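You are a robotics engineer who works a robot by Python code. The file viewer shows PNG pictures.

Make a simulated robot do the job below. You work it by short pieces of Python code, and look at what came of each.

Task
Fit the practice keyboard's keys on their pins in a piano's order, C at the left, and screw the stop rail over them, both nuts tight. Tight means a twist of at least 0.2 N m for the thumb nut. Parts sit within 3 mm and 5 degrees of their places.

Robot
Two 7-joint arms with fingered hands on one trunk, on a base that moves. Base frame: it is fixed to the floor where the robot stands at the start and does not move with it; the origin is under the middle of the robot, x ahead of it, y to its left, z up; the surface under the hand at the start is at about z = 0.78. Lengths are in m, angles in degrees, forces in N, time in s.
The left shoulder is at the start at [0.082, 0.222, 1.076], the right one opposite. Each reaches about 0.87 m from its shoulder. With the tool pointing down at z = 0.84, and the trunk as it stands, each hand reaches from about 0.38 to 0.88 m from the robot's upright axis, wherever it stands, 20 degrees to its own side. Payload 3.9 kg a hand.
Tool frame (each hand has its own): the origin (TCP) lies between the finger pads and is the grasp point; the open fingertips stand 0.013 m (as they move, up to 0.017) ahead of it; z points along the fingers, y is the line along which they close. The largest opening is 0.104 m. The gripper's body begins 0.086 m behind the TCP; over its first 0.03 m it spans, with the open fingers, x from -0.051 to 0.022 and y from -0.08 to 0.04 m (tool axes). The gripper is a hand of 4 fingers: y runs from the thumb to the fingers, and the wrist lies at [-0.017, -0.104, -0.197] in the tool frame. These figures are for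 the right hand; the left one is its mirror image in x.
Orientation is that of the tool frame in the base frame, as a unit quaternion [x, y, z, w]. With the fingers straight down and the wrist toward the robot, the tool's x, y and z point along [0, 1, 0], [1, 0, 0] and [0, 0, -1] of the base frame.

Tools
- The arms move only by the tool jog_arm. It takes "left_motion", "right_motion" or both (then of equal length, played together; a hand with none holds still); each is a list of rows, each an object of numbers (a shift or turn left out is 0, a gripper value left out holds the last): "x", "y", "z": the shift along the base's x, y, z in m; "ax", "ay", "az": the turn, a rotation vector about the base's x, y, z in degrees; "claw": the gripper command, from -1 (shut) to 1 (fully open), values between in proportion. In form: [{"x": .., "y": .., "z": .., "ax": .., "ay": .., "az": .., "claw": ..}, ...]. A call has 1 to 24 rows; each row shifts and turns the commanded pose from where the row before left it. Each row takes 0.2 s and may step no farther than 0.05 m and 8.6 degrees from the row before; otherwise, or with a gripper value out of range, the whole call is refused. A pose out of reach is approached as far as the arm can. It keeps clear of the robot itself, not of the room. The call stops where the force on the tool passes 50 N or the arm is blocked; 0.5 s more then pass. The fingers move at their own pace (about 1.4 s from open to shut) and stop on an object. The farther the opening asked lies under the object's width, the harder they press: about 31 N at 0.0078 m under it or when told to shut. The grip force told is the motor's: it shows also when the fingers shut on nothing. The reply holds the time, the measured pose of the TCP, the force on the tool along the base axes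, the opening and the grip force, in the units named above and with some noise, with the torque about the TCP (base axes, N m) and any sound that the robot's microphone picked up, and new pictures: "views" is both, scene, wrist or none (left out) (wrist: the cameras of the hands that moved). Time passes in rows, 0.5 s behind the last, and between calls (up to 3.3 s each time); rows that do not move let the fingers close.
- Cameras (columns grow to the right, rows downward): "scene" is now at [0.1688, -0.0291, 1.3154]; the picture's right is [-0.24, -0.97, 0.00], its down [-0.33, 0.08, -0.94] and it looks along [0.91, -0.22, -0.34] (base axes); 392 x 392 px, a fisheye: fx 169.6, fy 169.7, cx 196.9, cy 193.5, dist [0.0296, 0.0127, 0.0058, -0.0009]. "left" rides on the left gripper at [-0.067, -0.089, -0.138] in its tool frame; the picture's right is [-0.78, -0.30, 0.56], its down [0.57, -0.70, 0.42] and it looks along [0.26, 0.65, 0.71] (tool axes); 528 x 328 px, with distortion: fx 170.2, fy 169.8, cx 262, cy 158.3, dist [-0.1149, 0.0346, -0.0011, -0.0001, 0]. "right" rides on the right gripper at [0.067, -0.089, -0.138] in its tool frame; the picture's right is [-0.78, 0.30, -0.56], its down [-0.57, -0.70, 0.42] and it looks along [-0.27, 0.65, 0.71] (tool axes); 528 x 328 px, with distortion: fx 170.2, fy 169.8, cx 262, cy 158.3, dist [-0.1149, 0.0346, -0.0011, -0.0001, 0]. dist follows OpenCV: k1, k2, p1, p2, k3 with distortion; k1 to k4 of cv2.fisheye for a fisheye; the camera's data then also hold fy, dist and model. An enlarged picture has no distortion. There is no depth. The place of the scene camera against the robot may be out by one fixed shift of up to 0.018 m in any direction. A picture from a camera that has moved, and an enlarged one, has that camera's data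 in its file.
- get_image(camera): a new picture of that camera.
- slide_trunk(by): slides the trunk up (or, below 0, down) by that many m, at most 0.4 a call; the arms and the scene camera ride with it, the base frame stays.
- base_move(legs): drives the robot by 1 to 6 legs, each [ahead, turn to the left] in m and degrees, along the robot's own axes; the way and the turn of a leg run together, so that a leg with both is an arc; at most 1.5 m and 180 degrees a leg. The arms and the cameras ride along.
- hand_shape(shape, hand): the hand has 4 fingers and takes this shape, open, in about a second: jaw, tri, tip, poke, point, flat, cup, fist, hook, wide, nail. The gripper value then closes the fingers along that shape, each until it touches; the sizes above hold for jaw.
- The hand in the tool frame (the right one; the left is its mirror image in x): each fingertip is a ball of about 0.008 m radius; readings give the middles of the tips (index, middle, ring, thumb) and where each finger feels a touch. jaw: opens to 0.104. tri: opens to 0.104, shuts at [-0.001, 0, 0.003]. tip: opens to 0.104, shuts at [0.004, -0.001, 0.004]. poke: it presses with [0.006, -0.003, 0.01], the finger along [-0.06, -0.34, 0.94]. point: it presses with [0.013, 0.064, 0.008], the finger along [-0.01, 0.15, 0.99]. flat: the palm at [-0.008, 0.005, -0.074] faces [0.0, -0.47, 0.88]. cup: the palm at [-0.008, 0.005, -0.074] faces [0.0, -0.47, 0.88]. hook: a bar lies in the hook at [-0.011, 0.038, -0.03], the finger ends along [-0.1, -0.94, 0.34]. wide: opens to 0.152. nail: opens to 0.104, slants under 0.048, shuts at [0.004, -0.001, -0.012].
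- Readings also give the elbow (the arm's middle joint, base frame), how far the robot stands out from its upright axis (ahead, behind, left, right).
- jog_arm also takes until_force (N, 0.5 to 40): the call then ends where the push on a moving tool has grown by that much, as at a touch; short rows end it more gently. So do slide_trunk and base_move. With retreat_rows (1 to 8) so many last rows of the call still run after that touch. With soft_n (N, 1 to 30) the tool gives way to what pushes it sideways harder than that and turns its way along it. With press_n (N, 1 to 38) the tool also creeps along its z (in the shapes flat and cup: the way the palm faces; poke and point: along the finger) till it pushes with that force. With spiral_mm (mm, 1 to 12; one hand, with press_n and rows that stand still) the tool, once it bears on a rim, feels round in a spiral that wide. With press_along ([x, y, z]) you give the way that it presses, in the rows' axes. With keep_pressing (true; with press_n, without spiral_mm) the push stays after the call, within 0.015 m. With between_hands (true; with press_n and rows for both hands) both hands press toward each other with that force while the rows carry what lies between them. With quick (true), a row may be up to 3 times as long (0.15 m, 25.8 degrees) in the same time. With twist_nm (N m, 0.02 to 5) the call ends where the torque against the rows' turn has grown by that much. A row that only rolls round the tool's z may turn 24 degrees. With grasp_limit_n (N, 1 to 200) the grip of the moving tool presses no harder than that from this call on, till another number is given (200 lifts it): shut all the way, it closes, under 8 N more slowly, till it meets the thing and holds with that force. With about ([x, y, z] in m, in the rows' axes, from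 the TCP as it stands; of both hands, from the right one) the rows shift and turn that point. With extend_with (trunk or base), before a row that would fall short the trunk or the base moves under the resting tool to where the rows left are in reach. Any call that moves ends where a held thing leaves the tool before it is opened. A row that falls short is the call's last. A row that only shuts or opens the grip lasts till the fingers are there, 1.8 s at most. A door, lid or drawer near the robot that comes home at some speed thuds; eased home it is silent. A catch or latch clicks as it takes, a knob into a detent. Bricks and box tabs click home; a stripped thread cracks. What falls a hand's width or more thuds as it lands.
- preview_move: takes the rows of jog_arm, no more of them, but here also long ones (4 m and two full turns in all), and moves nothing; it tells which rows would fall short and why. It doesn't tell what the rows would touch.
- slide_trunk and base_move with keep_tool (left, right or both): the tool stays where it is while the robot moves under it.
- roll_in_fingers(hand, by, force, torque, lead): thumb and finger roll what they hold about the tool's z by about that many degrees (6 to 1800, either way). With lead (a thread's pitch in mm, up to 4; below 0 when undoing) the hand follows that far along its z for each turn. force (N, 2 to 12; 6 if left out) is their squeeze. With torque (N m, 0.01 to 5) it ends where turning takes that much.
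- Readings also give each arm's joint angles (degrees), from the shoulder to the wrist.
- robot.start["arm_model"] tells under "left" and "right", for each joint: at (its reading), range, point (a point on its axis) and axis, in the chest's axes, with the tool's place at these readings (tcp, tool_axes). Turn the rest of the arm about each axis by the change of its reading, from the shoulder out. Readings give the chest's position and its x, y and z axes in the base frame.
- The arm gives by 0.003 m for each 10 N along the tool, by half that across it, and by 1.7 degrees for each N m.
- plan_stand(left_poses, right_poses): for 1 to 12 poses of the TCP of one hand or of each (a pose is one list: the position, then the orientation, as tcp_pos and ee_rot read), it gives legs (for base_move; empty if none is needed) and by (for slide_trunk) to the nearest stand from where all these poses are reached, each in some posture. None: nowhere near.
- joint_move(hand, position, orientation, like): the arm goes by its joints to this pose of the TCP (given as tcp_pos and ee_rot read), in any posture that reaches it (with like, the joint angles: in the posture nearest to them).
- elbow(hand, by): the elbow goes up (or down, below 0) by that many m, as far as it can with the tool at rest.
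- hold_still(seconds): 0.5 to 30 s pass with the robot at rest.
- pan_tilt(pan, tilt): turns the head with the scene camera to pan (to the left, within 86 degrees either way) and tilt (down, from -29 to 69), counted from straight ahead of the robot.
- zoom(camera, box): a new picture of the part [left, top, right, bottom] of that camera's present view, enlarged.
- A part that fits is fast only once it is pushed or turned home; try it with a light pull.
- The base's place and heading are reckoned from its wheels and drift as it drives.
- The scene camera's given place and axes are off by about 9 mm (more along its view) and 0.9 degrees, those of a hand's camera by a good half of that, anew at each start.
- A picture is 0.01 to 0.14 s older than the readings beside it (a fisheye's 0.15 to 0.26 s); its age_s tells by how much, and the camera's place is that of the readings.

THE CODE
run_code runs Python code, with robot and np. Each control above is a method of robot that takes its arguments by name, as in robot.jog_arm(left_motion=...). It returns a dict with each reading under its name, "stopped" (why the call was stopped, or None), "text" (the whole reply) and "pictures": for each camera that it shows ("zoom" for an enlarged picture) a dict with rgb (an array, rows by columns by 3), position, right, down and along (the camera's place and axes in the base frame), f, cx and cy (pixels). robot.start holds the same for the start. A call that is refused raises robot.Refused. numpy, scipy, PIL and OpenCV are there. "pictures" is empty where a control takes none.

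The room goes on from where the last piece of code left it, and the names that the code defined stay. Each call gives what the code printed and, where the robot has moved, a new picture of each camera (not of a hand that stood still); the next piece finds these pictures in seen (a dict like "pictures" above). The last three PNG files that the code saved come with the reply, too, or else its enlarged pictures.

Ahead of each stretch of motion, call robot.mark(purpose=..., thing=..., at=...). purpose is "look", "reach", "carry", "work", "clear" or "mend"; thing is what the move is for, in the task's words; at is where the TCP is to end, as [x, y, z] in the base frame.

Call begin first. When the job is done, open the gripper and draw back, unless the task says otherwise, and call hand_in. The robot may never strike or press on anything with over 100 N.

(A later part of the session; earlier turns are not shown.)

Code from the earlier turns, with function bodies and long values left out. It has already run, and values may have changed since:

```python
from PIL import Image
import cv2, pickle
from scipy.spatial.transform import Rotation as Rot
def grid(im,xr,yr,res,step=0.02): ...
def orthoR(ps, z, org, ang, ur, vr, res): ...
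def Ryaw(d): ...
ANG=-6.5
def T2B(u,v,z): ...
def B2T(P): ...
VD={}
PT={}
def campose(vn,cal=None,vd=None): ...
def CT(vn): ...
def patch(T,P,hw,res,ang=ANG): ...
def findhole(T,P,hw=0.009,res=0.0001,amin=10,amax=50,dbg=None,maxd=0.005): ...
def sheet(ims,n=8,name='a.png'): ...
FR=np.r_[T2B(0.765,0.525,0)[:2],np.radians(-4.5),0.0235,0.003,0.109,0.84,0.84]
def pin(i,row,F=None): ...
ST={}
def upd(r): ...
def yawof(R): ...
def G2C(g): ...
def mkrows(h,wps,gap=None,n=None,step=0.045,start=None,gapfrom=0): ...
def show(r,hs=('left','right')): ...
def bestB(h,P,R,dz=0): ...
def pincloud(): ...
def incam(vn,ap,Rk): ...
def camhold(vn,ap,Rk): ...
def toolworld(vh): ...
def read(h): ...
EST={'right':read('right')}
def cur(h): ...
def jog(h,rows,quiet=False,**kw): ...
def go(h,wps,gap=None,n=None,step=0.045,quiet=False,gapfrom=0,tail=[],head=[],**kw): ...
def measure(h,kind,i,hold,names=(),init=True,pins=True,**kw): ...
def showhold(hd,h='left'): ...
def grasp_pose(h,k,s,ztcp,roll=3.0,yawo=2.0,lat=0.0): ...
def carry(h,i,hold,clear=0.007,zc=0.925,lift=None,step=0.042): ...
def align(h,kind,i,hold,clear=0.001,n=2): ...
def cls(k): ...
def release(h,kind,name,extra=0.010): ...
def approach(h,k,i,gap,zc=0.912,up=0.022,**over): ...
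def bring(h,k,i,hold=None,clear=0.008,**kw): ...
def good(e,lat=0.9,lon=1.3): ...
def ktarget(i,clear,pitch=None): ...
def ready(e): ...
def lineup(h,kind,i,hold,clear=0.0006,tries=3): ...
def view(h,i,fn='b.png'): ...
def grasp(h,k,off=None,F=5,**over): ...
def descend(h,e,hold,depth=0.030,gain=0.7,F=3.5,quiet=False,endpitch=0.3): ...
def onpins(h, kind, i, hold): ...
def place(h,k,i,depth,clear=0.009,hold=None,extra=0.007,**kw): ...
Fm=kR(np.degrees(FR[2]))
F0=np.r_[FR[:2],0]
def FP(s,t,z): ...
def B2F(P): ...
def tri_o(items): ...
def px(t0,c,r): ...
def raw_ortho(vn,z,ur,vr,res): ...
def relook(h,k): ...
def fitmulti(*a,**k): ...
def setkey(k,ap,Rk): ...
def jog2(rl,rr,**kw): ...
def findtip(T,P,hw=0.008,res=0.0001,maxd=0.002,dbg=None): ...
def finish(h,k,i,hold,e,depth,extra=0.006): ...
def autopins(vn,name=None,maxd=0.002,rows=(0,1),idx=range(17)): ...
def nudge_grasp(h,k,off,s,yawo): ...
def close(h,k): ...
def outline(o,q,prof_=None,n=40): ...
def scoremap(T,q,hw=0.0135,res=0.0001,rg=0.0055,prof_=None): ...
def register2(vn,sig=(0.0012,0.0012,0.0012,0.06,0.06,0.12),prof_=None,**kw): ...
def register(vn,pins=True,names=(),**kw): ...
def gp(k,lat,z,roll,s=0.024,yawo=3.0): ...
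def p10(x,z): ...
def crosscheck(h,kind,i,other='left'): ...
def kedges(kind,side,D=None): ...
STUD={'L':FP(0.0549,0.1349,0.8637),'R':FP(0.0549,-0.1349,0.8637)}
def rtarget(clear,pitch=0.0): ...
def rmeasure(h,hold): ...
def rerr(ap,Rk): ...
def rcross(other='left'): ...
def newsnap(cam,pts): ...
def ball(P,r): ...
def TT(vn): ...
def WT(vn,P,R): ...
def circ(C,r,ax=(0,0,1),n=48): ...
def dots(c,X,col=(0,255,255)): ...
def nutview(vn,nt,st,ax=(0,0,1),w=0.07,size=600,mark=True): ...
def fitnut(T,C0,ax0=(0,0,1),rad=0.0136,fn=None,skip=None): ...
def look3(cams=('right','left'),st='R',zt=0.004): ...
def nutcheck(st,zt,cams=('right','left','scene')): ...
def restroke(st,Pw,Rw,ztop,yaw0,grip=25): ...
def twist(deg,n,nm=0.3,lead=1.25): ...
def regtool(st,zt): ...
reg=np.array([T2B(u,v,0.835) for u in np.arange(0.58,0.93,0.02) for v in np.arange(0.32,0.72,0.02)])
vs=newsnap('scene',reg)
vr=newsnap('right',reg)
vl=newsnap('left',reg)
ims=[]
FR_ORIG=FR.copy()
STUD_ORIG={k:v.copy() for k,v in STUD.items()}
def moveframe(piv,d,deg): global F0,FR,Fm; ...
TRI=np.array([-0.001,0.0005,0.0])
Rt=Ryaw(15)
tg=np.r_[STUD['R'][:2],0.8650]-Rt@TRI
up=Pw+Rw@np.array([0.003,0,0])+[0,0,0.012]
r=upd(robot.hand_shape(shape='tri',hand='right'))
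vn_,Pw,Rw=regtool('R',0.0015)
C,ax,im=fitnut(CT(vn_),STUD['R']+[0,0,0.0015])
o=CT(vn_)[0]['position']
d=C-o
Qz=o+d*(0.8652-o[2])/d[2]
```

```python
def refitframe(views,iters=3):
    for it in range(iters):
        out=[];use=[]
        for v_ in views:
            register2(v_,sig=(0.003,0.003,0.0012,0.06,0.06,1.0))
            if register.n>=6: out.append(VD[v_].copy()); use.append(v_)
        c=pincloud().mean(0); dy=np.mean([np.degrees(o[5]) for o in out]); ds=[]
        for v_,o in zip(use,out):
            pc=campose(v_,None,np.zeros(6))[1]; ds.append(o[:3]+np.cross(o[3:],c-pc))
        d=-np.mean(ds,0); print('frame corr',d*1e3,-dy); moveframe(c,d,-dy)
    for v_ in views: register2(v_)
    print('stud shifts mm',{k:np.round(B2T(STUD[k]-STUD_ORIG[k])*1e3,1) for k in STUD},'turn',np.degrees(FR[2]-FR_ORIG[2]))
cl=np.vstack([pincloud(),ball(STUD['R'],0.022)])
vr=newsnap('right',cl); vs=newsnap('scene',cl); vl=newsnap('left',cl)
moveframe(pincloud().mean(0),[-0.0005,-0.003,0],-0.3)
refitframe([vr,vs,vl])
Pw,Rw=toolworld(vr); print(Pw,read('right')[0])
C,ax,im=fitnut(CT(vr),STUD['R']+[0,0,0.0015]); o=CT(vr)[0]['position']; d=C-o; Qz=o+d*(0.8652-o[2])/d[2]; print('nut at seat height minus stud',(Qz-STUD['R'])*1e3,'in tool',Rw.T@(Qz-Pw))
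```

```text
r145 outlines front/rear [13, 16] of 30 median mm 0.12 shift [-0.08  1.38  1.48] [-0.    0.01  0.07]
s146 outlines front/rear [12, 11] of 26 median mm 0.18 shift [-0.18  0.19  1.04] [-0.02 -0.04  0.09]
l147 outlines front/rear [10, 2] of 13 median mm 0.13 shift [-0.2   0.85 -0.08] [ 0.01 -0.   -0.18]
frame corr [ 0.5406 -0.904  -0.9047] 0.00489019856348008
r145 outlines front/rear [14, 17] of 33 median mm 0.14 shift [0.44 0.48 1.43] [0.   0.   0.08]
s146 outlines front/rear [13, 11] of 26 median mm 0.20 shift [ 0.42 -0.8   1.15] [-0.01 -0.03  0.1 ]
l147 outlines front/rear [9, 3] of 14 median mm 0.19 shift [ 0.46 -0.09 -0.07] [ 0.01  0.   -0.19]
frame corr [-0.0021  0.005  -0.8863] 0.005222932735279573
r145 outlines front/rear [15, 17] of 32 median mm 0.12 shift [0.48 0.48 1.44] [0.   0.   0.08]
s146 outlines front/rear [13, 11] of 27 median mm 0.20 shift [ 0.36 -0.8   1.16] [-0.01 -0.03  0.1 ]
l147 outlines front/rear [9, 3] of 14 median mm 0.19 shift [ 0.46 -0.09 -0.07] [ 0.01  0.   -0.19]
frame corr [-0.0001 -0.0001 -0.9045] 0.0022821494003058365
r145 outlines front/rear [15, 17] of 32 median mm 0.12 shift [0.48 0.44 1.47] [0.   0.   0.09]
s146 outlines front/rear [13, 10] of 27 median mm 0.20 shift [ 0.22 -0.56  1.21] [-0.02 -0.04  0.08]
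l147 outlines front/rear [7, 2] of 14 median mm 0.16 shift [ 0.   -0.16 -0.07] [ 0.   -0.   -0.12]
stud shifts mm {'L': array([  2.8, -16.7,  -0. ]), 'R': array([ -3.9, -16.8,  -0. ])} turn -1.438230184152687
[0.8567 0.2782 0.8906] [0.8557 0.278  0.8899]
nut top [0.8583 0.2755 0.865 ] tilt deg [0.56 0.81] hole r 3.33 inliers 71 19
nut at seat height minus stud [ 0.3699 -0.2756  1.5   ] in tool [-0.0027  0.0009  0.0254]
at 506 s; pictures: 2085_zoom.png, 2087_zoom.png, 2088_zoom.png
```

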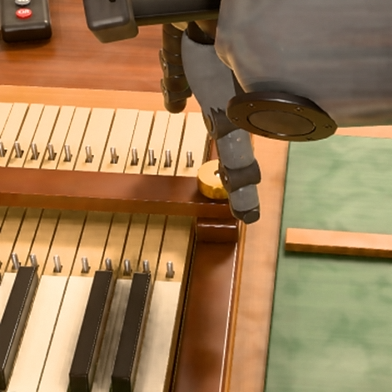

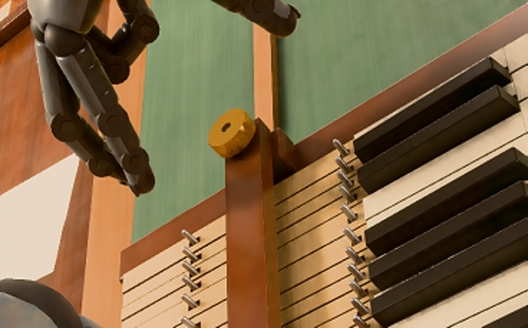

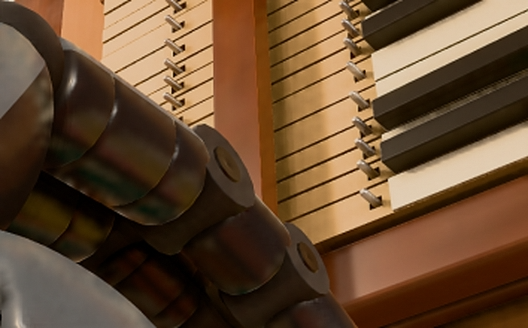

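```python
EST['right']=(Pw.copy(),Rw.copy())
tg=np.r_[Qz[:2],0.8649]-Rw@TRI
r=go('right',[(tg,None)],gap=0.038,n=6,until_force=4)
if not r['stopped']:
    ST['right_touch']=None
    r=jog('right',[{'claw':-1},{'x':0},{'x':0}],grasp_limit_n=20)
    print(ST['right_fingertips'])
    Q,Pw,Rw,vs_=nutcheck('R',0.0015,cams=('right','left'))
```

```text
right uvz [0.8206 0.3717 0.8649] yaw 14.81 tilt [-0.13 -0.5 ] F [-0.2, -0.1, -0.6] T [0.0, -0.04, 0.02] gap 0.0364 grip 0.0 q [91.0, 42.7, -90.9, 99.5, 60.0, -54.3, 68.5]
clock: 510.2 | right joints allow a turn about the tool's z of: [110.0, -100.0]
right uvz [0.8206 0.3717 0.8649] yaw 14.81 tilt [-0.13 -0.5 ] F [-1.1, -1.3, -0.2] T [0.04, -0.05, -0.02] gap 0.0171 grip 19.7 q [91.0, 42.8, -90.9, 99.6, 59.7, -54.4, 68.8]
clock: 512.0 | left_mean force: [0.1, 0.06, -0.18] | right_mean force: [-0.52, -0.16, 0.07] | right_touch: [[0.0101, 0.0142, 0.0093], [-0.0071, 0.0108, 0.0033], -, [-0.0002, -0.0122, 0.0029]] | right joints allow a turn about the tool's z of: [110.0, -100.0]
[[0.0083, 0.0165, 0.0041], [-0.0115, 0.0153, 0.0033], [-0.0298, -0.0071, -0.0612], [0.0003, -0.019, 0.0022]]
r148 outlines front/rear [16, 14] of 31 median mm 0.14 shift [-0.54  0.65  1.27] [ 0.04 -0.04  0.05]
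l149 outlines front/rear [9, 3] of 12 median mm 0.16 shift [-0.04 -0.47 -0.32] [ 0.   -0.02 -0.11]
tool true [0.8581 0.2754 0.8648] minus est [ 0.6802 -1.0639 -0.1424] [ 0.0806 -0.1166 -0.0843]
nut top [0.8586 0.2753 0.8646] tilt deg [-0.38 -0.01] hole r 3.35 inliers 42 21
on axis [-0.0879 -0.1986  2.0201] in tool [ 0.0004 -0.0003 -0.001 ]
nut top [0.8586 0.2753 0.8645] tilt deg [-0.44  0.03] hole r 3.35 inliers 42 21
on axis [-0.0869 -0.1963  2.0277] in tool [ 0.0004 -0.0003 -0.001 ]
nut top [0.8585 0.2753 0.8646] tilt deg [-0.38  0.  ] hole r 3.35 inliers 42 21
on axis [-0.089  -0.201   2.0274] in tool [ 0.0004 -0.0003 -0.001 ]
at 512 s; pictures: scene, right, n1.png
```

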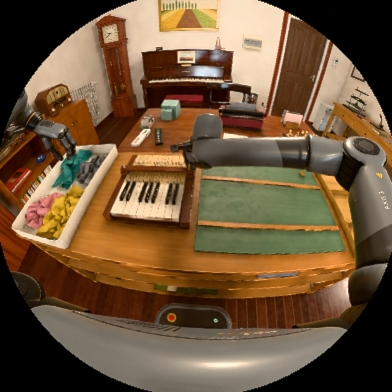

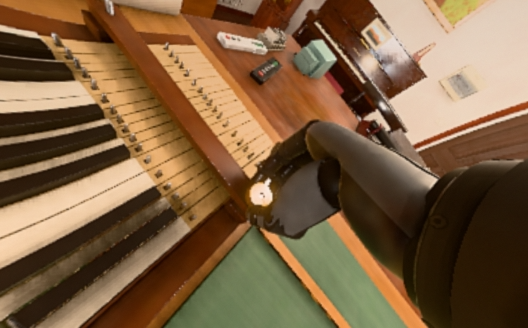

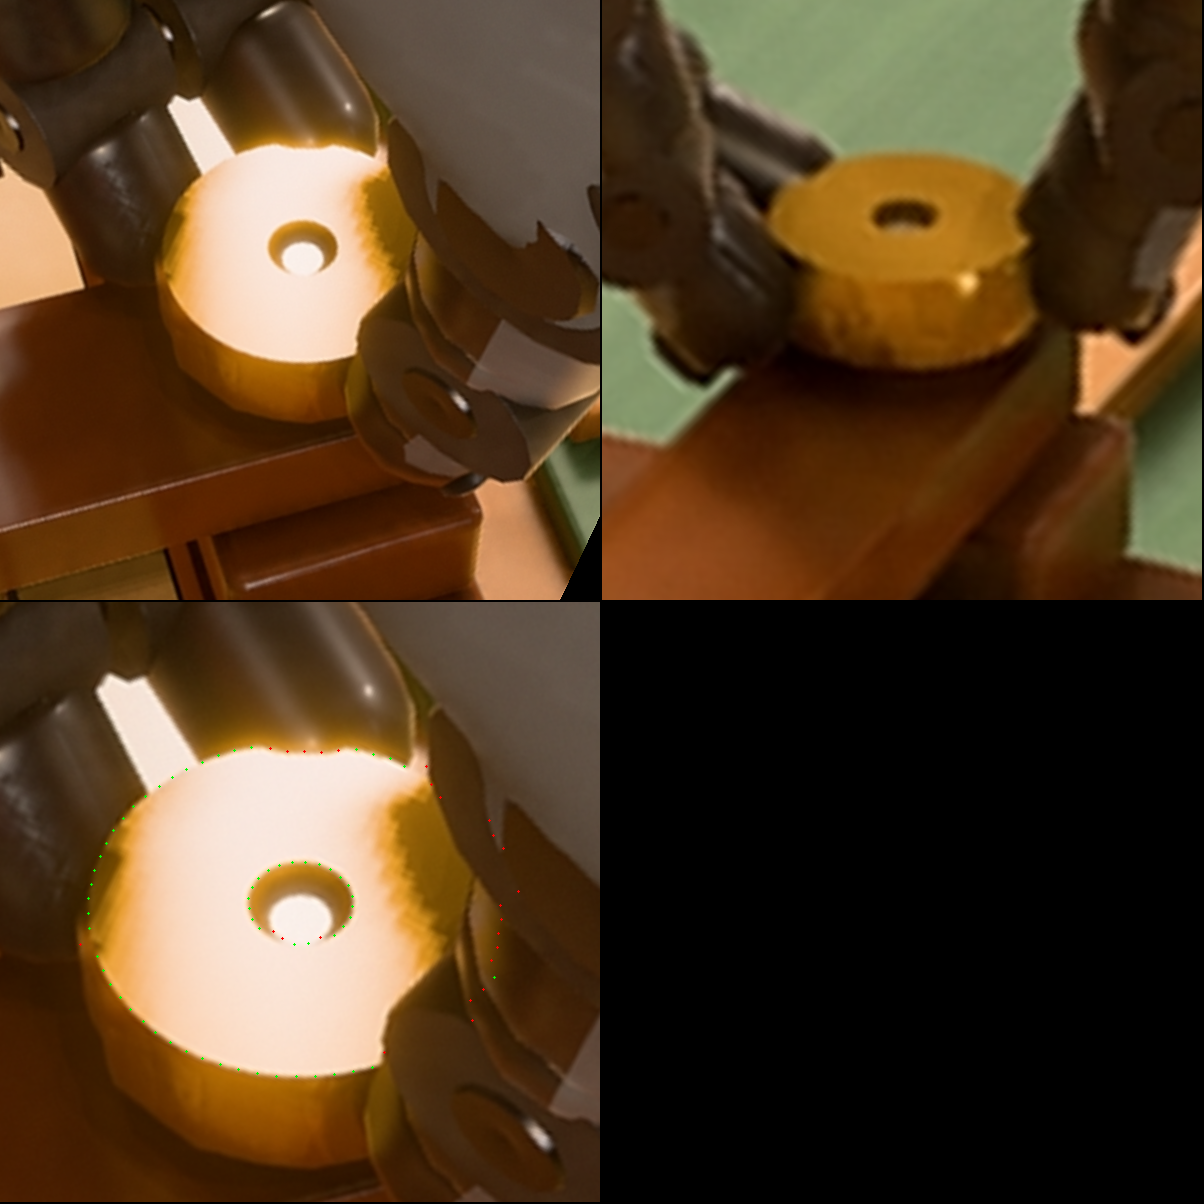

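```python
robot.mark(purpose='work',thing='thumb nut',at=list(map(float,Pw)))
ab=Q-Pw; ab[2]=0
r=upd(robot.jog_arm(right_motion=[{'az':-2.0,'z':0.00003} for _ in range(10)],about=list(map(float,ab)),twist_nm=0.33,grasp_limit_n=24))
EST['right']=read('right'); show(r,('right',)); print(ST['right_fingertips'])
```

```text
right uvz [0.8197 0.3712 0.8644] yaw -4.62 tilt [-0.24  0.09] F [-2.0, 1.2, 0.7] T [0.03, -0.04, 0.18] gap 0.0155 grip 23.7 q [92.3, 38.4, -91.3, 98.4, 57.3, -66.9, 88.7]
clock: 515.1 | right_touch: [[0.006, 0.0118, 0.0038], [-0.0087, 0.0111, 0.0034], -, [0.0001, -0.0114, 0.0028]] | right joints allow a turn about the tool's z of: [90.0, -120.0]
[[0.0081, 0.0161, 0.0037], [-0.0115, 0.0153, 0.0033], [-0.0303, -0.0037, -0.0649], [0.0011, -0.0182, 0.003]]
at 515 s; pictures: scene, right
```

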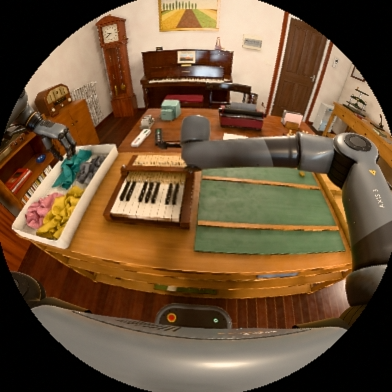

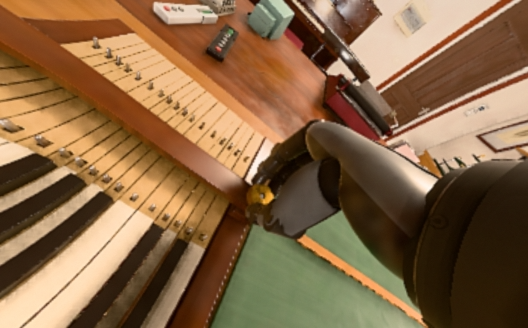

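```python
vC0=vs_[0]
vC1,Pw,Rw=regtool('R',0.0015); ab=Q-Pw; ab[2]=0; print(Rw.T@ab)
r=upd(robot.jog_arm(right_motion=[{'az':-2.0} for _ in range(12)],about=list(map(float,ab)),twist_nm=0.15))
EST['right']=read('right'); show(r,('right',)); print(ST['right_fingertips'])
vC2,Pw,Rw=regtool('R',0.0015)
def facets(vn,st,zb):
    im=patch(CT(vn),np.r_[STUD[st][:2],zb],0.018,0.00008); im=np.clip((im/255.)**0.7*255,0,255).astype(np.uint8); n=im.shape[0]
    for a in range(0,360,10):
        c,s=np.cos(np.radians(a)),np.sin(np.radians(a)); cv2.line(im,(int(n/2-s*190),int(n/2-c*190)),(int(n/2-s*(200 if a%30 else 212)),int(n/2-c*(200 if a%30 else 212))),(0,255,255),1)
    return im
sheet([facets(v_,'R',0.8552) for v_ in (vC0,vC1,vC2)],3,'n1.png')
```

```text
r150 outlines front/rear [9, 17] of 27 median mm 0.12 shift [0.09 0.98 1.08] [ 0.02 -0.02  0.21]
[-0.0012  0.0004 -0.    ]
STOPPED stopped in row 8 (right hand): the torque grew by the amount asked; the commanded pose is now the measured one
right uvz [0.8206 0.3726 0.8639] yaw -18.39 tilt [-0.2   0.28] F [-0.6, 1.9, -0.1] T [0.01, 0.01, 0.33] gap 0.0149 grip 24.2 q [92.6, 33.9, -90.6, 95.0, 58.1, -76.5, 100.3]
clock: 517.8 | right_touch: [[0.0048, 0.0117, 0.004], [-0.0093, 0.0114, 0.0037], -, [-0.001, -0.0132, 0.0033]] | right joints allow a turn about the tool's z of: [80.0, -140.0] | stopped in row 8 (right hand): the torque grew by the amount asked; the commanded pose is now the measured one
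[[0.0091, 0.0151, 0.0036], [-0.0108, 0.0157, 0.004], [-0.0303, -0.0037, -0.0649], [-0.0014, -0.0174, 0.0029]]
r151 outlines front/rear [8, 16] of 27 median mm 0.12 shift [1.22 1.06 1.04] [ 0.01 -0.01 -0.02]
at 518 s; pictures: scene, right, n1.png
```

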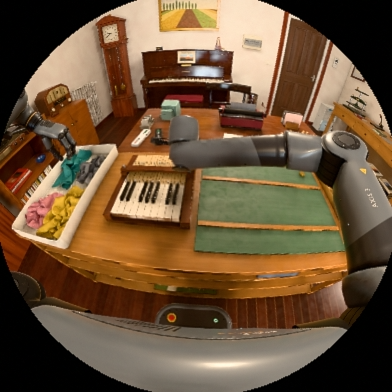

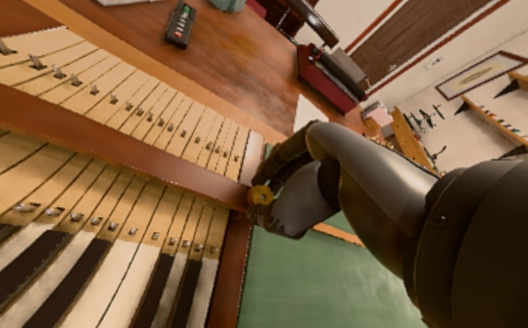

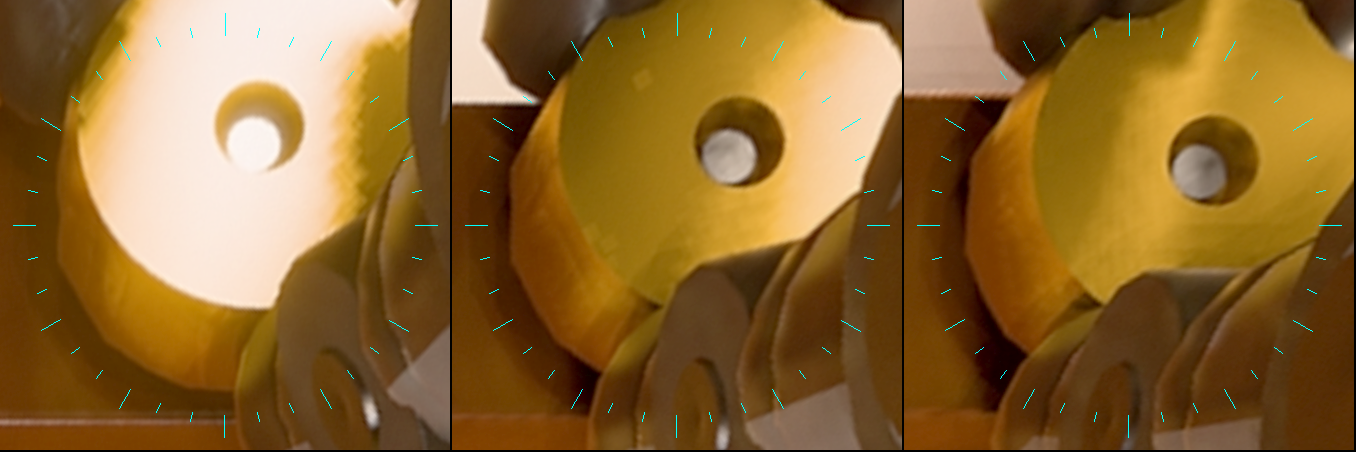

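```python
def bestB2(h,P,R,turn=0,ahead=0,dz=0):
    bx,by,bh=ST['robot x, y, heading']; b=np.array([bx,by,0]); Rz=Rot.from_euler('z',-turn,degrees=True).as_matrix()
    f=np.array([np.cos(np.radians(bh+turn/2)),np.sin(np.radians(bh+turn/2)),0])
    return bestB(h,b+Rz@(np.asarray(P)-b-ahead*f),Rz@R,dz)
PL=STUD['L']+[0,0,0.003]; print(STUD, B2T(PL))
for turn in (0,8,14,20):
    s=''
    for yw in range(-60,111,15):
        q,e,m=bestB2('right',PL,Ryaw(yw),turn); s+=' %d:%s'%(yw,('m%d'%m) if e<0.5 else 'x%.0f'%e)
    print('turn',turn,s)
    print('   nut2',[bestB2('right',PT['nut2'],Ryaw(y_),turn)[1:] for y_ in (-15,0,15)])
s=''
for yw in range(-135,61,15):
    q,e,m=bestB2('left',PL,Ryaw(yw),0); s+=' %d:%s'%(yw,('m%d'%m) if e<0.5 else 'x%.0f'%e)
print('left hand',s)
```

```text
{'L': array([0.8877, 0.544 , 0.8637]), 'R': array([0.8578, 0.2759, 0.8637])} [0.8204 0.641  0.8667]
turn 0  -60:x73 -45:x56 -30:x40 -15:x26 0:x14 15:x6 30:x4 45:x7 60:x15 75:x27 90:x42 105:x58
   nut2 [(0.0, 61), (0.0, 55), (0.0, 41)]
turn 8  -60:x54 -45:x37 -30:x21 -15:x6 0:m15 15:m23 30:m26 45:m27 60:m23 75:x7 90:x22 105:x38
   nut2 [(0.0, 63), (0.0, 61), (0.0, 53)]
turn 14  -60:x40 -45:x23 -30:x6 -15:m21 0:m29 15:m35 30:m38 45:m39 60:m37 75:m32 90:x6 105:x23
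   nut2 [(0.0, 66), (0.0, 61), (0.0, 53)]
turn 20  -60:x25 -45:x8 -30:m25 -15:m35 0:m41 15:m46 30:m48 45:m49 60:m48 75:m45 90:m38 105:x8
   nut2 [(0.0, 61), (0.0, 63), (0.0, 53)]
left hand  -135:m4 -120:m14 -105:m23 -90:m31 -75:m39 -60:m47 -45:m45 -30:m39 -15:m35 0:m33 15:m32 30:m33 45:m29 60:m23
at 518 s; pictures: none, as the robot has not moved
```

```python
P,R=cur('right'); Rn=Ryaw(0)
hov=np.r_[PT['nut2'][:2],0.840]-Rn@TRI
robot.mark(purpose='clear',thing='thumb nut',at=list(map(float,P+[0,0,0.045])))
r=jog('right',[{'claw':G2C(0.042)},{'claw':G2C(0.042)}],quiet=True); print(ST['right_finger_gap'],ST['right_ft_force'],ST['right_ft_torque'])
robot.mark(purpose='reach',thing='thumb nut',at=list(map(float,hov-[0,0,0.039])))
r=go('right',[(P+[0,0,0.05],None,0.025),(np.r_[hov[:2],0.895]+[0,0.03,0],Rn,0.05),(hov,Rn)],step=0.045,tail=[{'x':0}])
vr=newsnap('right',ball(PT['nut2'],0.022)); P,R=cur('right'); T=WT(vr,P,R)
h=findhole(T,PT['nut2']); print(h,PT['nut2'])
C,ax,im=fitnut(T,h[0]); print('in tool',R.T@(h[0]-P),R.T@(C-P), read('right')[0]-P)
Image.fromarray(im).save('n1.png')
```

```text
0.0416 [0.3, -0.1, 0.3] [-0.02, 0.0, 0.02]
right uvz [ 0.9135 -0.1483  0.84  ] yaw -0.00 tilt [-0. -0.] F [-0.2, 1.1, -0.6] T [-0.03, 0.02, 0.0] gap 0.0421 grip 0.1 q [73.1, 71.1, -82.1, 62.1, 102.3, -41.2, -1.5]
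clock: 523.1 | right joints allow a turn about the tool's z of: [100.0, -20.0]
(array([ 0.8892, -0.2523,  0.8015]), (np.float64(5.866939648709987), np.float64(5.7642774695486825), np.float64(35.410000000000004))) [ 0.8913 -0.2518  0.8015]
nut top [ 0.8897 -0.2526  0.8007] tilt deg [ 0.45 -0.37] hole r 3.39 inliers 47 24
in tool [-0.0015 -0.0016  0.0385] [-0.0019 -0.0012  0.0393] [0.0002 0.0005 0.0001]
at 523 s; pictures: scene, right, n1.png
```

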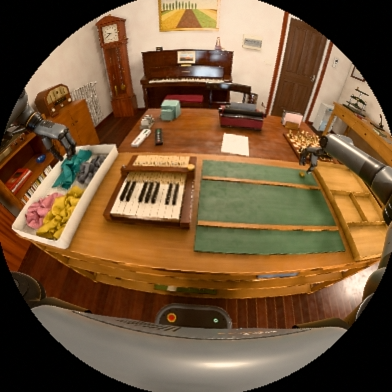

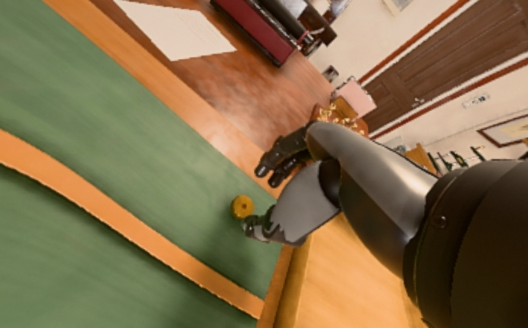

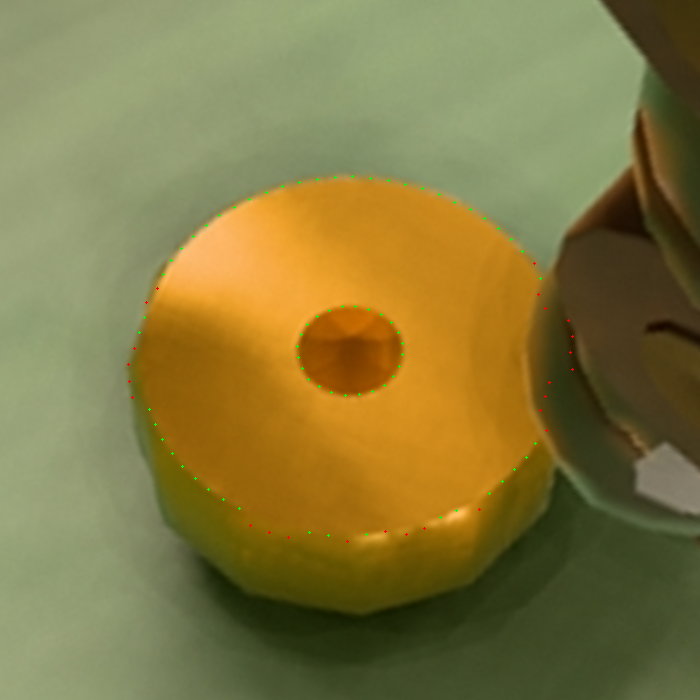

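```python
nutp=h[0].copy(); tg=np.r_[nutp[:2],0.8018]-R@TRI
r=go('right',[(tg,None)],n=6,until_force=5)
if not r['stopped']:
    ST['right_touch']=None
    r=jog('right',[{'claw':-1},{'x':0}],grasp_limit_n=14); print(ST['right_fingertips'])
vr=newsnap('right',ball(nutp,0.022)); P,R=cur('right'); T=WT(vr,P,R)
C,ax,im=fitnut(T,nutp); o=T[0]['position']; d=C-o; Qz=o+d*(0.8015-o[2])/d[2]; HOLD2=R.T@(Qz-P); print('hold',HOLD2,R.T@(C-P))
Image.fromarray(im).save('n1.png')
fl=np.array([T2B(u,v,0) for u in np.arange(0.3,1.3,0.08) for v in np.arange(-0.2,1.7,0.08)])
vs=newsnap('scene',fl); T=CT(vs)
ur=(0.1,1.4); vr_=(-0.3,1.8); res=0.002
im=grid(orthoR(T,0.0,(0,0),ANG,ur,vr_,res),ur,vr_,res,0.1); Image.fromarray(im).save('n2.png')
print(B2T(np.r_[ST['robot x, y, heading'][:2],0]))
```

```text
right uvz [ 0.9115 -0.1491  0.8018] yaw -0.00 tilt [-0. -0.] F [-1.4, -0.1, -0.5] T [-0.03, 0.01, 0.0] gap 0.0421 grip 0.0 q [69.4, 69.2, -81.7, 60.7, 101.9, -37.8, -2.2]
clock: 525.1 | right joints allow a turn about the tool's z of: [90.0, -20.0]
right uvz [ 0.9115 -0.1491  0.8018] yaw -0.00 tilt [-0. -0.] F [0.6, 0.6, -0.2] T [0.0, 0.03, 0.0] gap 0.0194 grip 14.2 q [69.4, 69.1, -81.7, 60.6, 101.9, -37.8, -2.3]
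clock: 527.0 | left_mean force: [-0.07, -0.04, -0.12] | right_mean force: [0.03, -0.03, 0.03] | right_touch: [[0.0056, 0.0118, 0.0043], [-0.0093, 0.0103, 0.0041], -, [-0.0008, -0.0128, 0.0023]] | right joints allow a turn about the tool's z of: [90.0, -20.0]
[[0.0088, 0.0173, 0.0041], [-0.0109, 0.0149, 0.0036], [-0.0295, -0.0073, -0.0606], [-0.0001, -0.0187, 0.0022]]
nut top [ 0.8897 -0.2524  0.8   ] tilt deg [1.48 1.29] hole r 3.41 inliers 32 24
hold [-0.0004  0.      0.0003] [-0.0011  0.001   0.0018]
[0.1893 0.3231 0.    ]
at 527 s; pictures: scene, right, n1.png, n2.png
```

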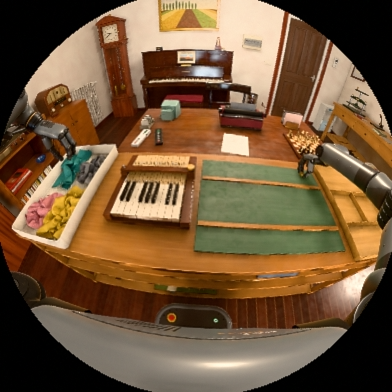

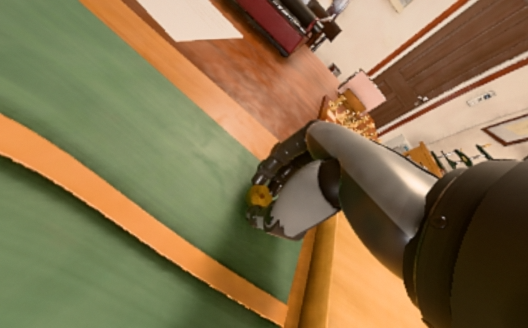

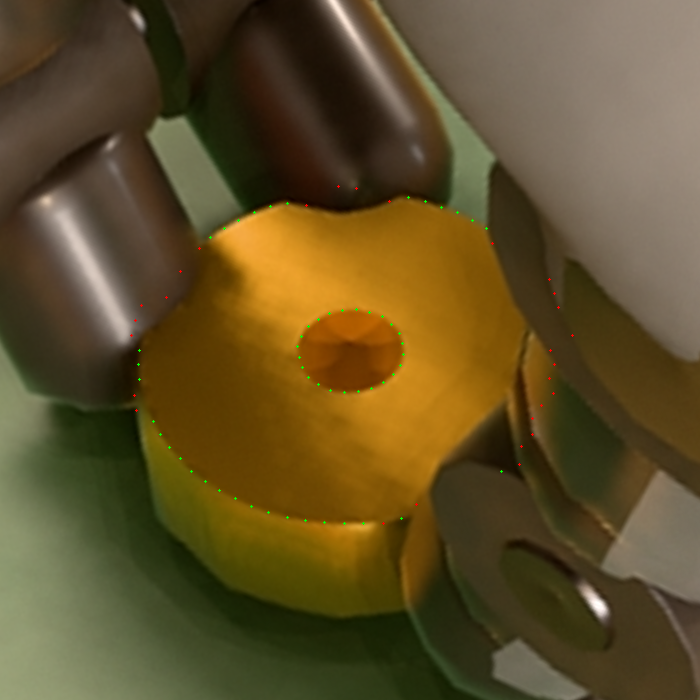

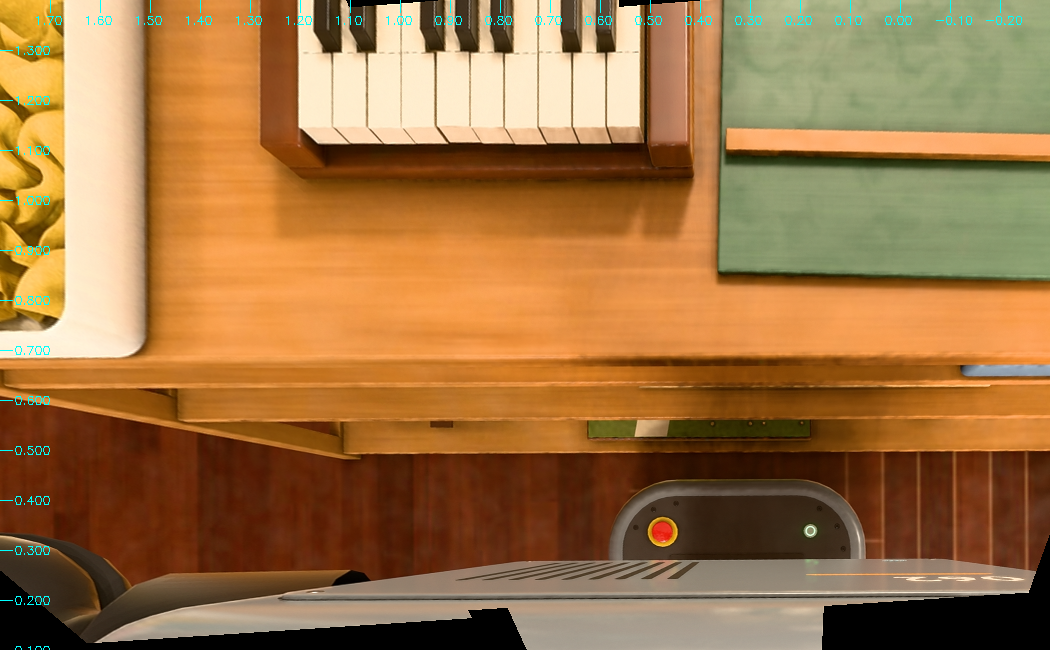

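```python
TURN=18
bx,by,bh=ST['robot x, y, heading']; b=np.array([bx,by,0]); Rz=Rot.from_euler('z',-TURN,degrees=True).as_matrix()
Rs=Ryaw(80); tgw=STUD['L']+[0,0,0.014+0.026]-Rs@HOLD2
tg0=b+Rz@(tgw-b); R0_=Rz@Rs
print(B2T(tg0),yawof(R0_),bestB('right',tg0,R0_),bestB2('right',tgw-[0,0,0.04],Rs,TURN))
P,R=cur('right')
rows=mkrows('right',[(P+[0,0.01,0.10],None,0.07),(tg0,R0_)],step=0.043)
pv=robot.preview_move(right_motion=rows); print(len(rows),pv['text'])
Q_=P.copy()
for w in rows:
    Q_=Q_+[w['x'],w['y'],w['z']]; print(np.round(B2T(Q_),3),end=' ')
```

```text
[0.8874 0.4305 0.904 ] 62.0 (array([ 85,  17, -58,  52,  90, -64, -22]), 0.0, 40) (array([ 81,  16, -59,  51,  88, -61, -23]), 0.0, 38)
17 every row is in reach
right fingertips at the last pose, as now bent (base frame): [[0.931, 0.346, 0.902], [0.946, 0.335, 0.902], [0.952, 0.307, 0.966], [0.92, 0.311, 0.904]]
[ 0.911 -0.147  0.819] [ 0.911 -0.144  0.853] [ 0.91  -0.125  0.89 ] [ 0.908 -0.084  0.902] [ 0.906 -0.041  0.902] [0.905 0.002 0.902] [0.903 0.045 0.903] [0.901 0.087 0.903] [0.899 0.13  0.903] [0.898 0.173 0.903] [0.896 0.216 0.903] [0.894 0.259 0.903] [0.893 0.302 0.904] [0.891 0.345 0.904] [0.889 0.388 0.904] [0.888 0.418 0.904] [0.887 0.431 0.904]
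at 527 s; pictures: scene
```

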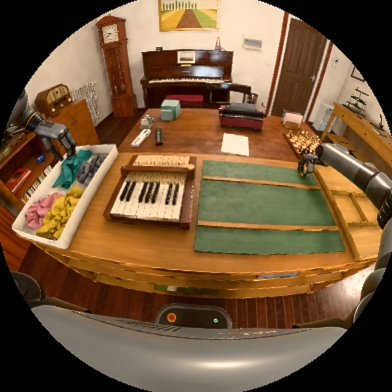

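```python
robot.mark(purpose='carry',thing='thumb nut',at=list(map(float,tgw-[0,0,0.034])))
r=jog('right',rows)
if not r['stopped'] and ST['right_finger_gap']>0.012:
    r=upd(robot.base_move(legs=[[0,TURN]]))
    for h_ in ('left','right'): EST[h_]=read(h_)
    show(r); print(ST['robot x, y, heading'], read('right')[0]-tgw)
```

```text
right uvz [0.8874 0.4305 0.904 ] yaw 62.00 tilt [-0. -0.] F [-0.2, 0.5, -0.7] T [0.05, 0.02, -0.01] gap 0.019 grip 14.4 q [92.3, 21.0, -74.1, 52.2, 106.6, -56.0, -22.2]
clock: 531.1 | right_touch: [[0.0044, 0.0115, 0.0043], [-0.009, 0.0099, 0.0049], -, [-0.0003, -0.0126, 0.0021]] | right joints allow a turn about the tool's z of: [110.0, -10.0]
left uvz [0.5338 0.9143 1.0001] yaw -61.76 tilt [-0.19  0.31] F [-0.4, -0.1, 0.7] T [0.03, -0.02, 0.01] gap 0.0165 grip 0.1 q [43.9, 94.5, -25.0, 83.0, 130.1, -92.5, -63.2]
right uvz [0.8227 0.6391 0.9059] yaw 79.45 tilt [-0.12 -0.1 ] F [-0.1, 0.5, -0.7] T [-0.01, -0.02, 0.01] gap 0.019 grip 13.7 q [92.3, 20.8, -73.9, 51.8, 106.6, -56.6, -22.8]
clock: 533.1 | right_touch: [[0.0049, 0.012, 0.0034], [-0.0094, 0.0105, 0.0047], -, [-0.0008, -0.0123, 0.0021]]
[0.2277, 0.3021, 11.8] [ 0.0025 -0.0021  0.0019]
at 533 s; pictures: scene, right, left
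```

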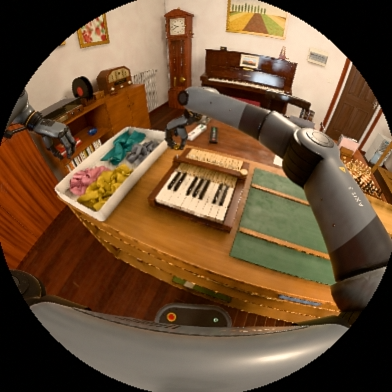

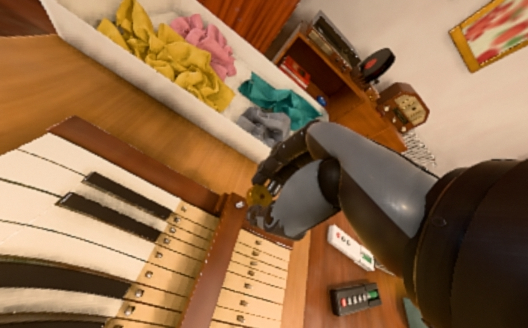

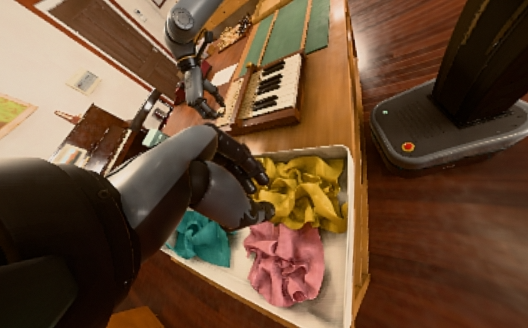

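```python
P,R=cur('right'); nt=P+R@HOLD2
cl=np.vstack([pincloud(),ball(nt,0.022),ball(STUD['L'],0.02)])
vr=newsnap('right',cl); vs=newsnap('scene',cl); vl=newsnap('left',cl)
ims=[]
for v_ in (vs,vr,vl):
    c0=T2B(0.82,0.54,0.8384); hw=0.15; res=0.00045
    im=patch(CT(v_),c0,hw,res)
    for q in [pin(i,j) for i in range(17) for j in (0,1)]:
        t=B2T(q)-B2T(c0); cv2.circle(im,(int((hw-t[1])/res),int((hw-t[0])/res)),2,(0,0,255),-1)
    ims.append(im)
sheet(ims,3,'n1.png')
sheet([nutview(v_,nt,STUD['L'],w=0.08) for v_ in (vr,vl,vs)],3,'n2.png')
```

```text
at 533 s; pictures: n2.png
```

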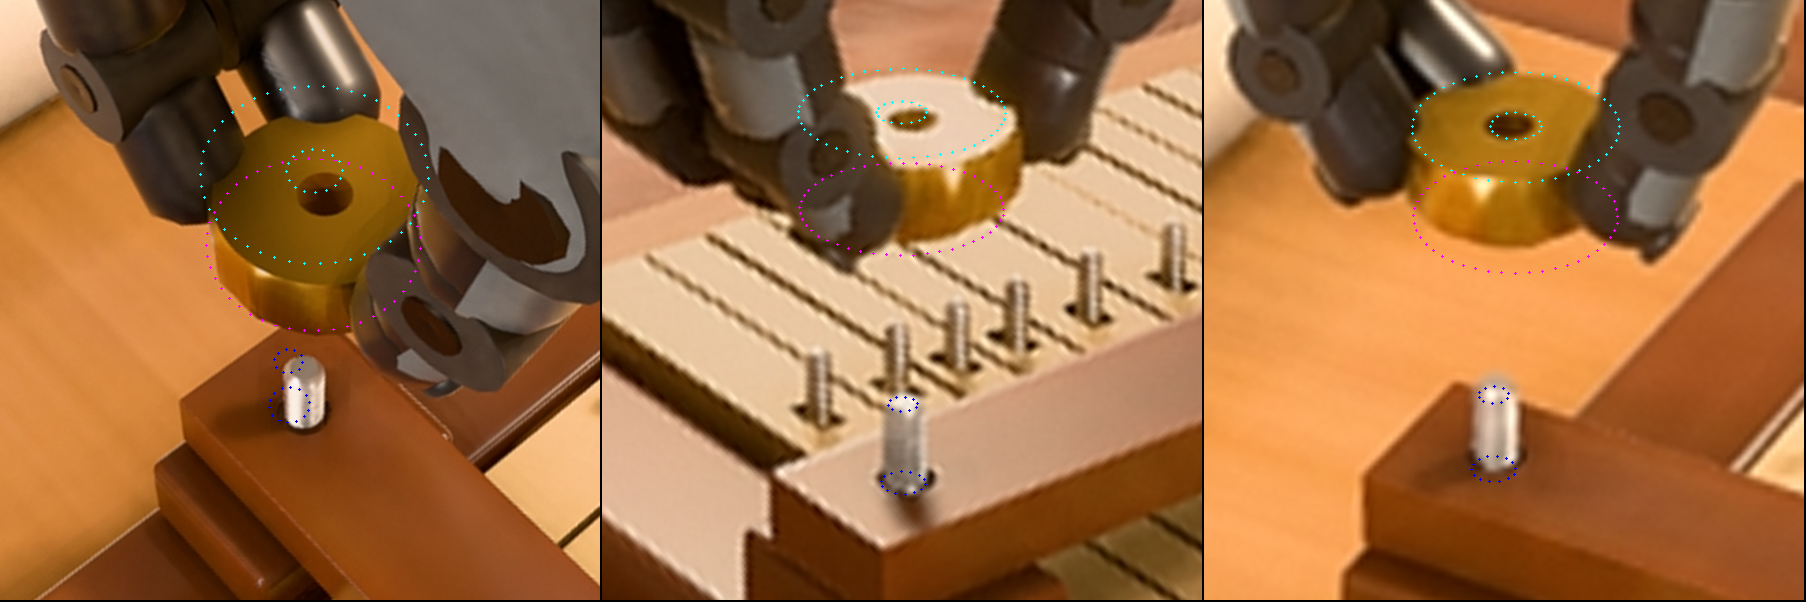

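```python
refitframe([vr,vs,vl],iters=2)
Pw,Rw=toolworld(vr); print('tool',Pw,(Pw-P)*1e3,np.degrees(Rw[:2,2]),yawof(Rw))
ntw=Pw+Rw@HOLD2
C,ax,im=fitnut(CT(vr),ntw); o=CT(vr)[0]['position']; d=C-o; Qz=o+d*(ntw[2]-o[2])/d[2]
print('hold now',Rw.T@(Qz-Pw),'nut-stud',(Qz-STUD['L'])*1e3,(C-STUD['L'])*1e3)
sheet([nutview(v_,Qz,STUD['L'],w=0.07) for v_ in (vr,vl,vs)]+[nutview(v_,Qz,STUD['L'],w=0.07,mark=False) for v_ in (vr,vl,vs)],3,'n2.png')
```

```text
r155 outlines front/rear [6, 5] of 13 median mm 0.15 shift [-0.96  1.74  0.87] [ 0.   -0.01  0.08]
s156 outlines front/rear [13, 13] of 29 median mm 0.15 shift [-3.05 -0.93  1.27] [-0.04 -0.06  0.05]
l157 outlines front/rear [3, 3] of 7 median mm 0.11 shift [-0.5  -0.78  0.38] [-0.    0.    0.08]
frame corr [ 1.1382 -0.2592 -0.9925] -0.06868717376334783
r155 outlines front/rear [6, 5] of 13 median mm 0.15 shift [0.22 1.55 0.98] [ 0.   -0.01  0.01]
s156 outlines front/rear [14, 12] of 29 median mm 0.15 shift [-2.14 -0.73  1.17] [-0.04 -0.07 -0.  ]
l157 outlines front/rear [4, 4] of 9 median mm 0.15 shift [ 0.94 -0.72  0.45] [-0.    0.01  0.04]
frame corr [ 0.0528 -0.0132 -1.0506] -0.014988694369912884
r155 outlines front/rear [6, 5] of 15 median mm 0.18 shift [0.3  1.53 0.94] [ 0.01 -0.02  0.01]
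s156 outlines front/rear [14, 13] of 31 median mm 0.14 shift [-1.9  -0.53  1.26] [-0.06 -0.05 -0.01]
l157 outlines front/rear [5, 4] of 9 median mm 0.15 shift [ 0.79 -0.28  0.69] [-0.01  0.01  0.02]
stud shifts mm {'L': array([  4.3, -16.8,   0. ]), 'R': array([ -2.9, -16.9,   0. ])} turn -1.521906052285947
tool [0.8892 0.5414 0.9049] [-0.554  -0.5032 -0.9948] [0.0212 0.026 ] 79.50197747588334
nut top [0.8909 0.542  0.903 ] tilt deg [0.78 1.83] hole r 3.40 inliers 35 24
hold now [-0.0008 -0.0001  0.0003] nut-stud [ 0.8876 -2.5127 40.9053] [ 1.8283 -1.6947 39.3323]
at 533 s; pictures: n2.png
```

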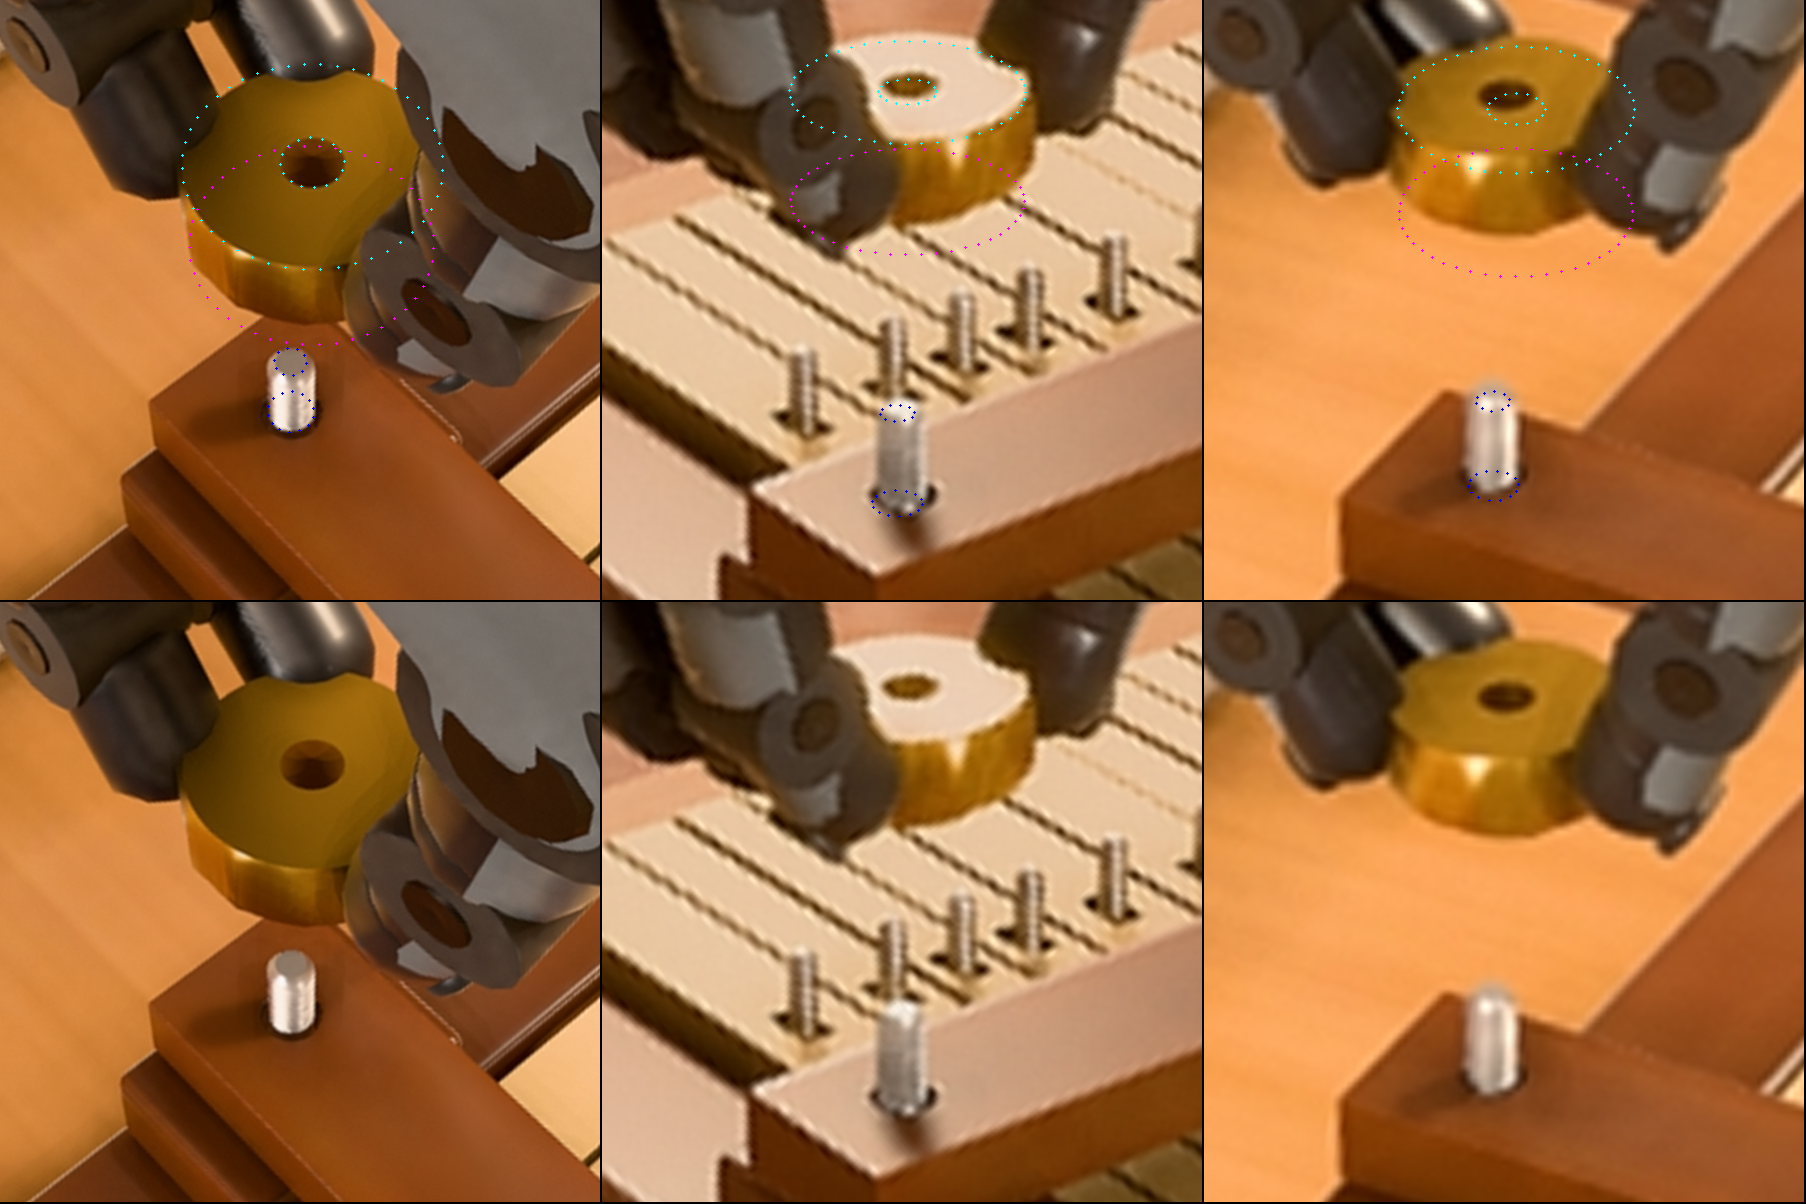

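```python
EST['right']=(Pw.copy(),Rw.copy()); P0=Pw.copy()
rows=[{'x':-0.0005,'y':0.0012,'z':-0.005},{'x':-0.00055,'y':0.0012,'z':-0.006},{'z':-0.005},{'z':-0.004},{'z':-0.003},{'z':-0.002}]+[{'z':-0.001}]*14
r=jog('right',rows,until_force=2)
P,R=cur('right'); print('down mm',(P-P0)*1e3,ST['right_fingertips'])
vs_,Pw,Rw=look3(('right','left','scene'),'L',0.006)
ntw=Pw+Rw@HOLD2; print('nut top - stud tip',(ntw-STUD['L'])*1e3)
C,ax,im=fitnut(CT(vs_[0]),ntw); o=CT(vs_[0])[0]['position']; d=C-o; Qz=o+d*(ntw[2]-o[2])/d[2]; print((Qz-STUD['L'])*1e3)
sheet([nutview(v_,ntw,ntw-[0,0,0.004],mark=False,w=0.06) for v_ in vs_],3,'n2.png')
```

```text
STOPPED stopped in row 17 (right hand): the force on the tool changed by as much as was asked; the commanded pose now lies on the row's line, as far along as the tool got
right uvz [0.8199 0.6423 0.8703] yaw 79.56 tilt [-0.12 -0.1 ] F [1.3, 1.2, -1.8] T [0.0, -0.02, -0.02] gap 0.0172 grip 14.0 q [89.4, 19.3, -74.4, 51.4, 104.9, -54.1, -23.4]
clock: 537.0 | right_touch: [[0.0051, 0.011, 0.004], [-0.009, 0.0099, 0.0042], -, [-0.0004, -0.0134, 0.0025]] | right joints allow a turn about the tool's z of: [110.0, -10.0] | stopped in row 17 (right hand): the force on the tool changed by as much as was asked; the commanded pose now lies on the row's line, as far along as the tool got
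down mm [ -1.946    4.0032 -34.6052] [[0.0084, 0.0159, 0.0036], [-0.0113, 0.0139, 0.0043], [-0.0309, -0.0049, -0.0638], [-0.0008, -0.0198, 0.0035]]
r158 outlines front/rear [4, 4] of 13 median mm 0.17 shift [0.3  0.19 0.01] [-0.   -0.02  0.08]
l159 outlines front/rear [3, 0] of 4 median mm 0.14 shift [ 0.   -0.63  0.93] [-0.02 -0.01 -0.05]
s160 outlines front/rear [15, 11] of 31 median mm 0.17 shift [-1.95 -1.35  1.47] [-0.01 -0.04 -0.03]
tool true [0.8882 0.5446 0.8704] minus est [ 0.8558 -0.8398  0.0731] [ 0.1468 -0.1253  0.0542]
nut top - stud tip [-0.5316  0.8115  6.373 ]
nut top [0.8898 0.5444 0.8682] tilt deg [ 0.12 -0.15] hole r 3.40 inliers 34 24
[-0.4146 -0.274   6.373 ]
at 537 s; pictures: scene, right, n2.png
```

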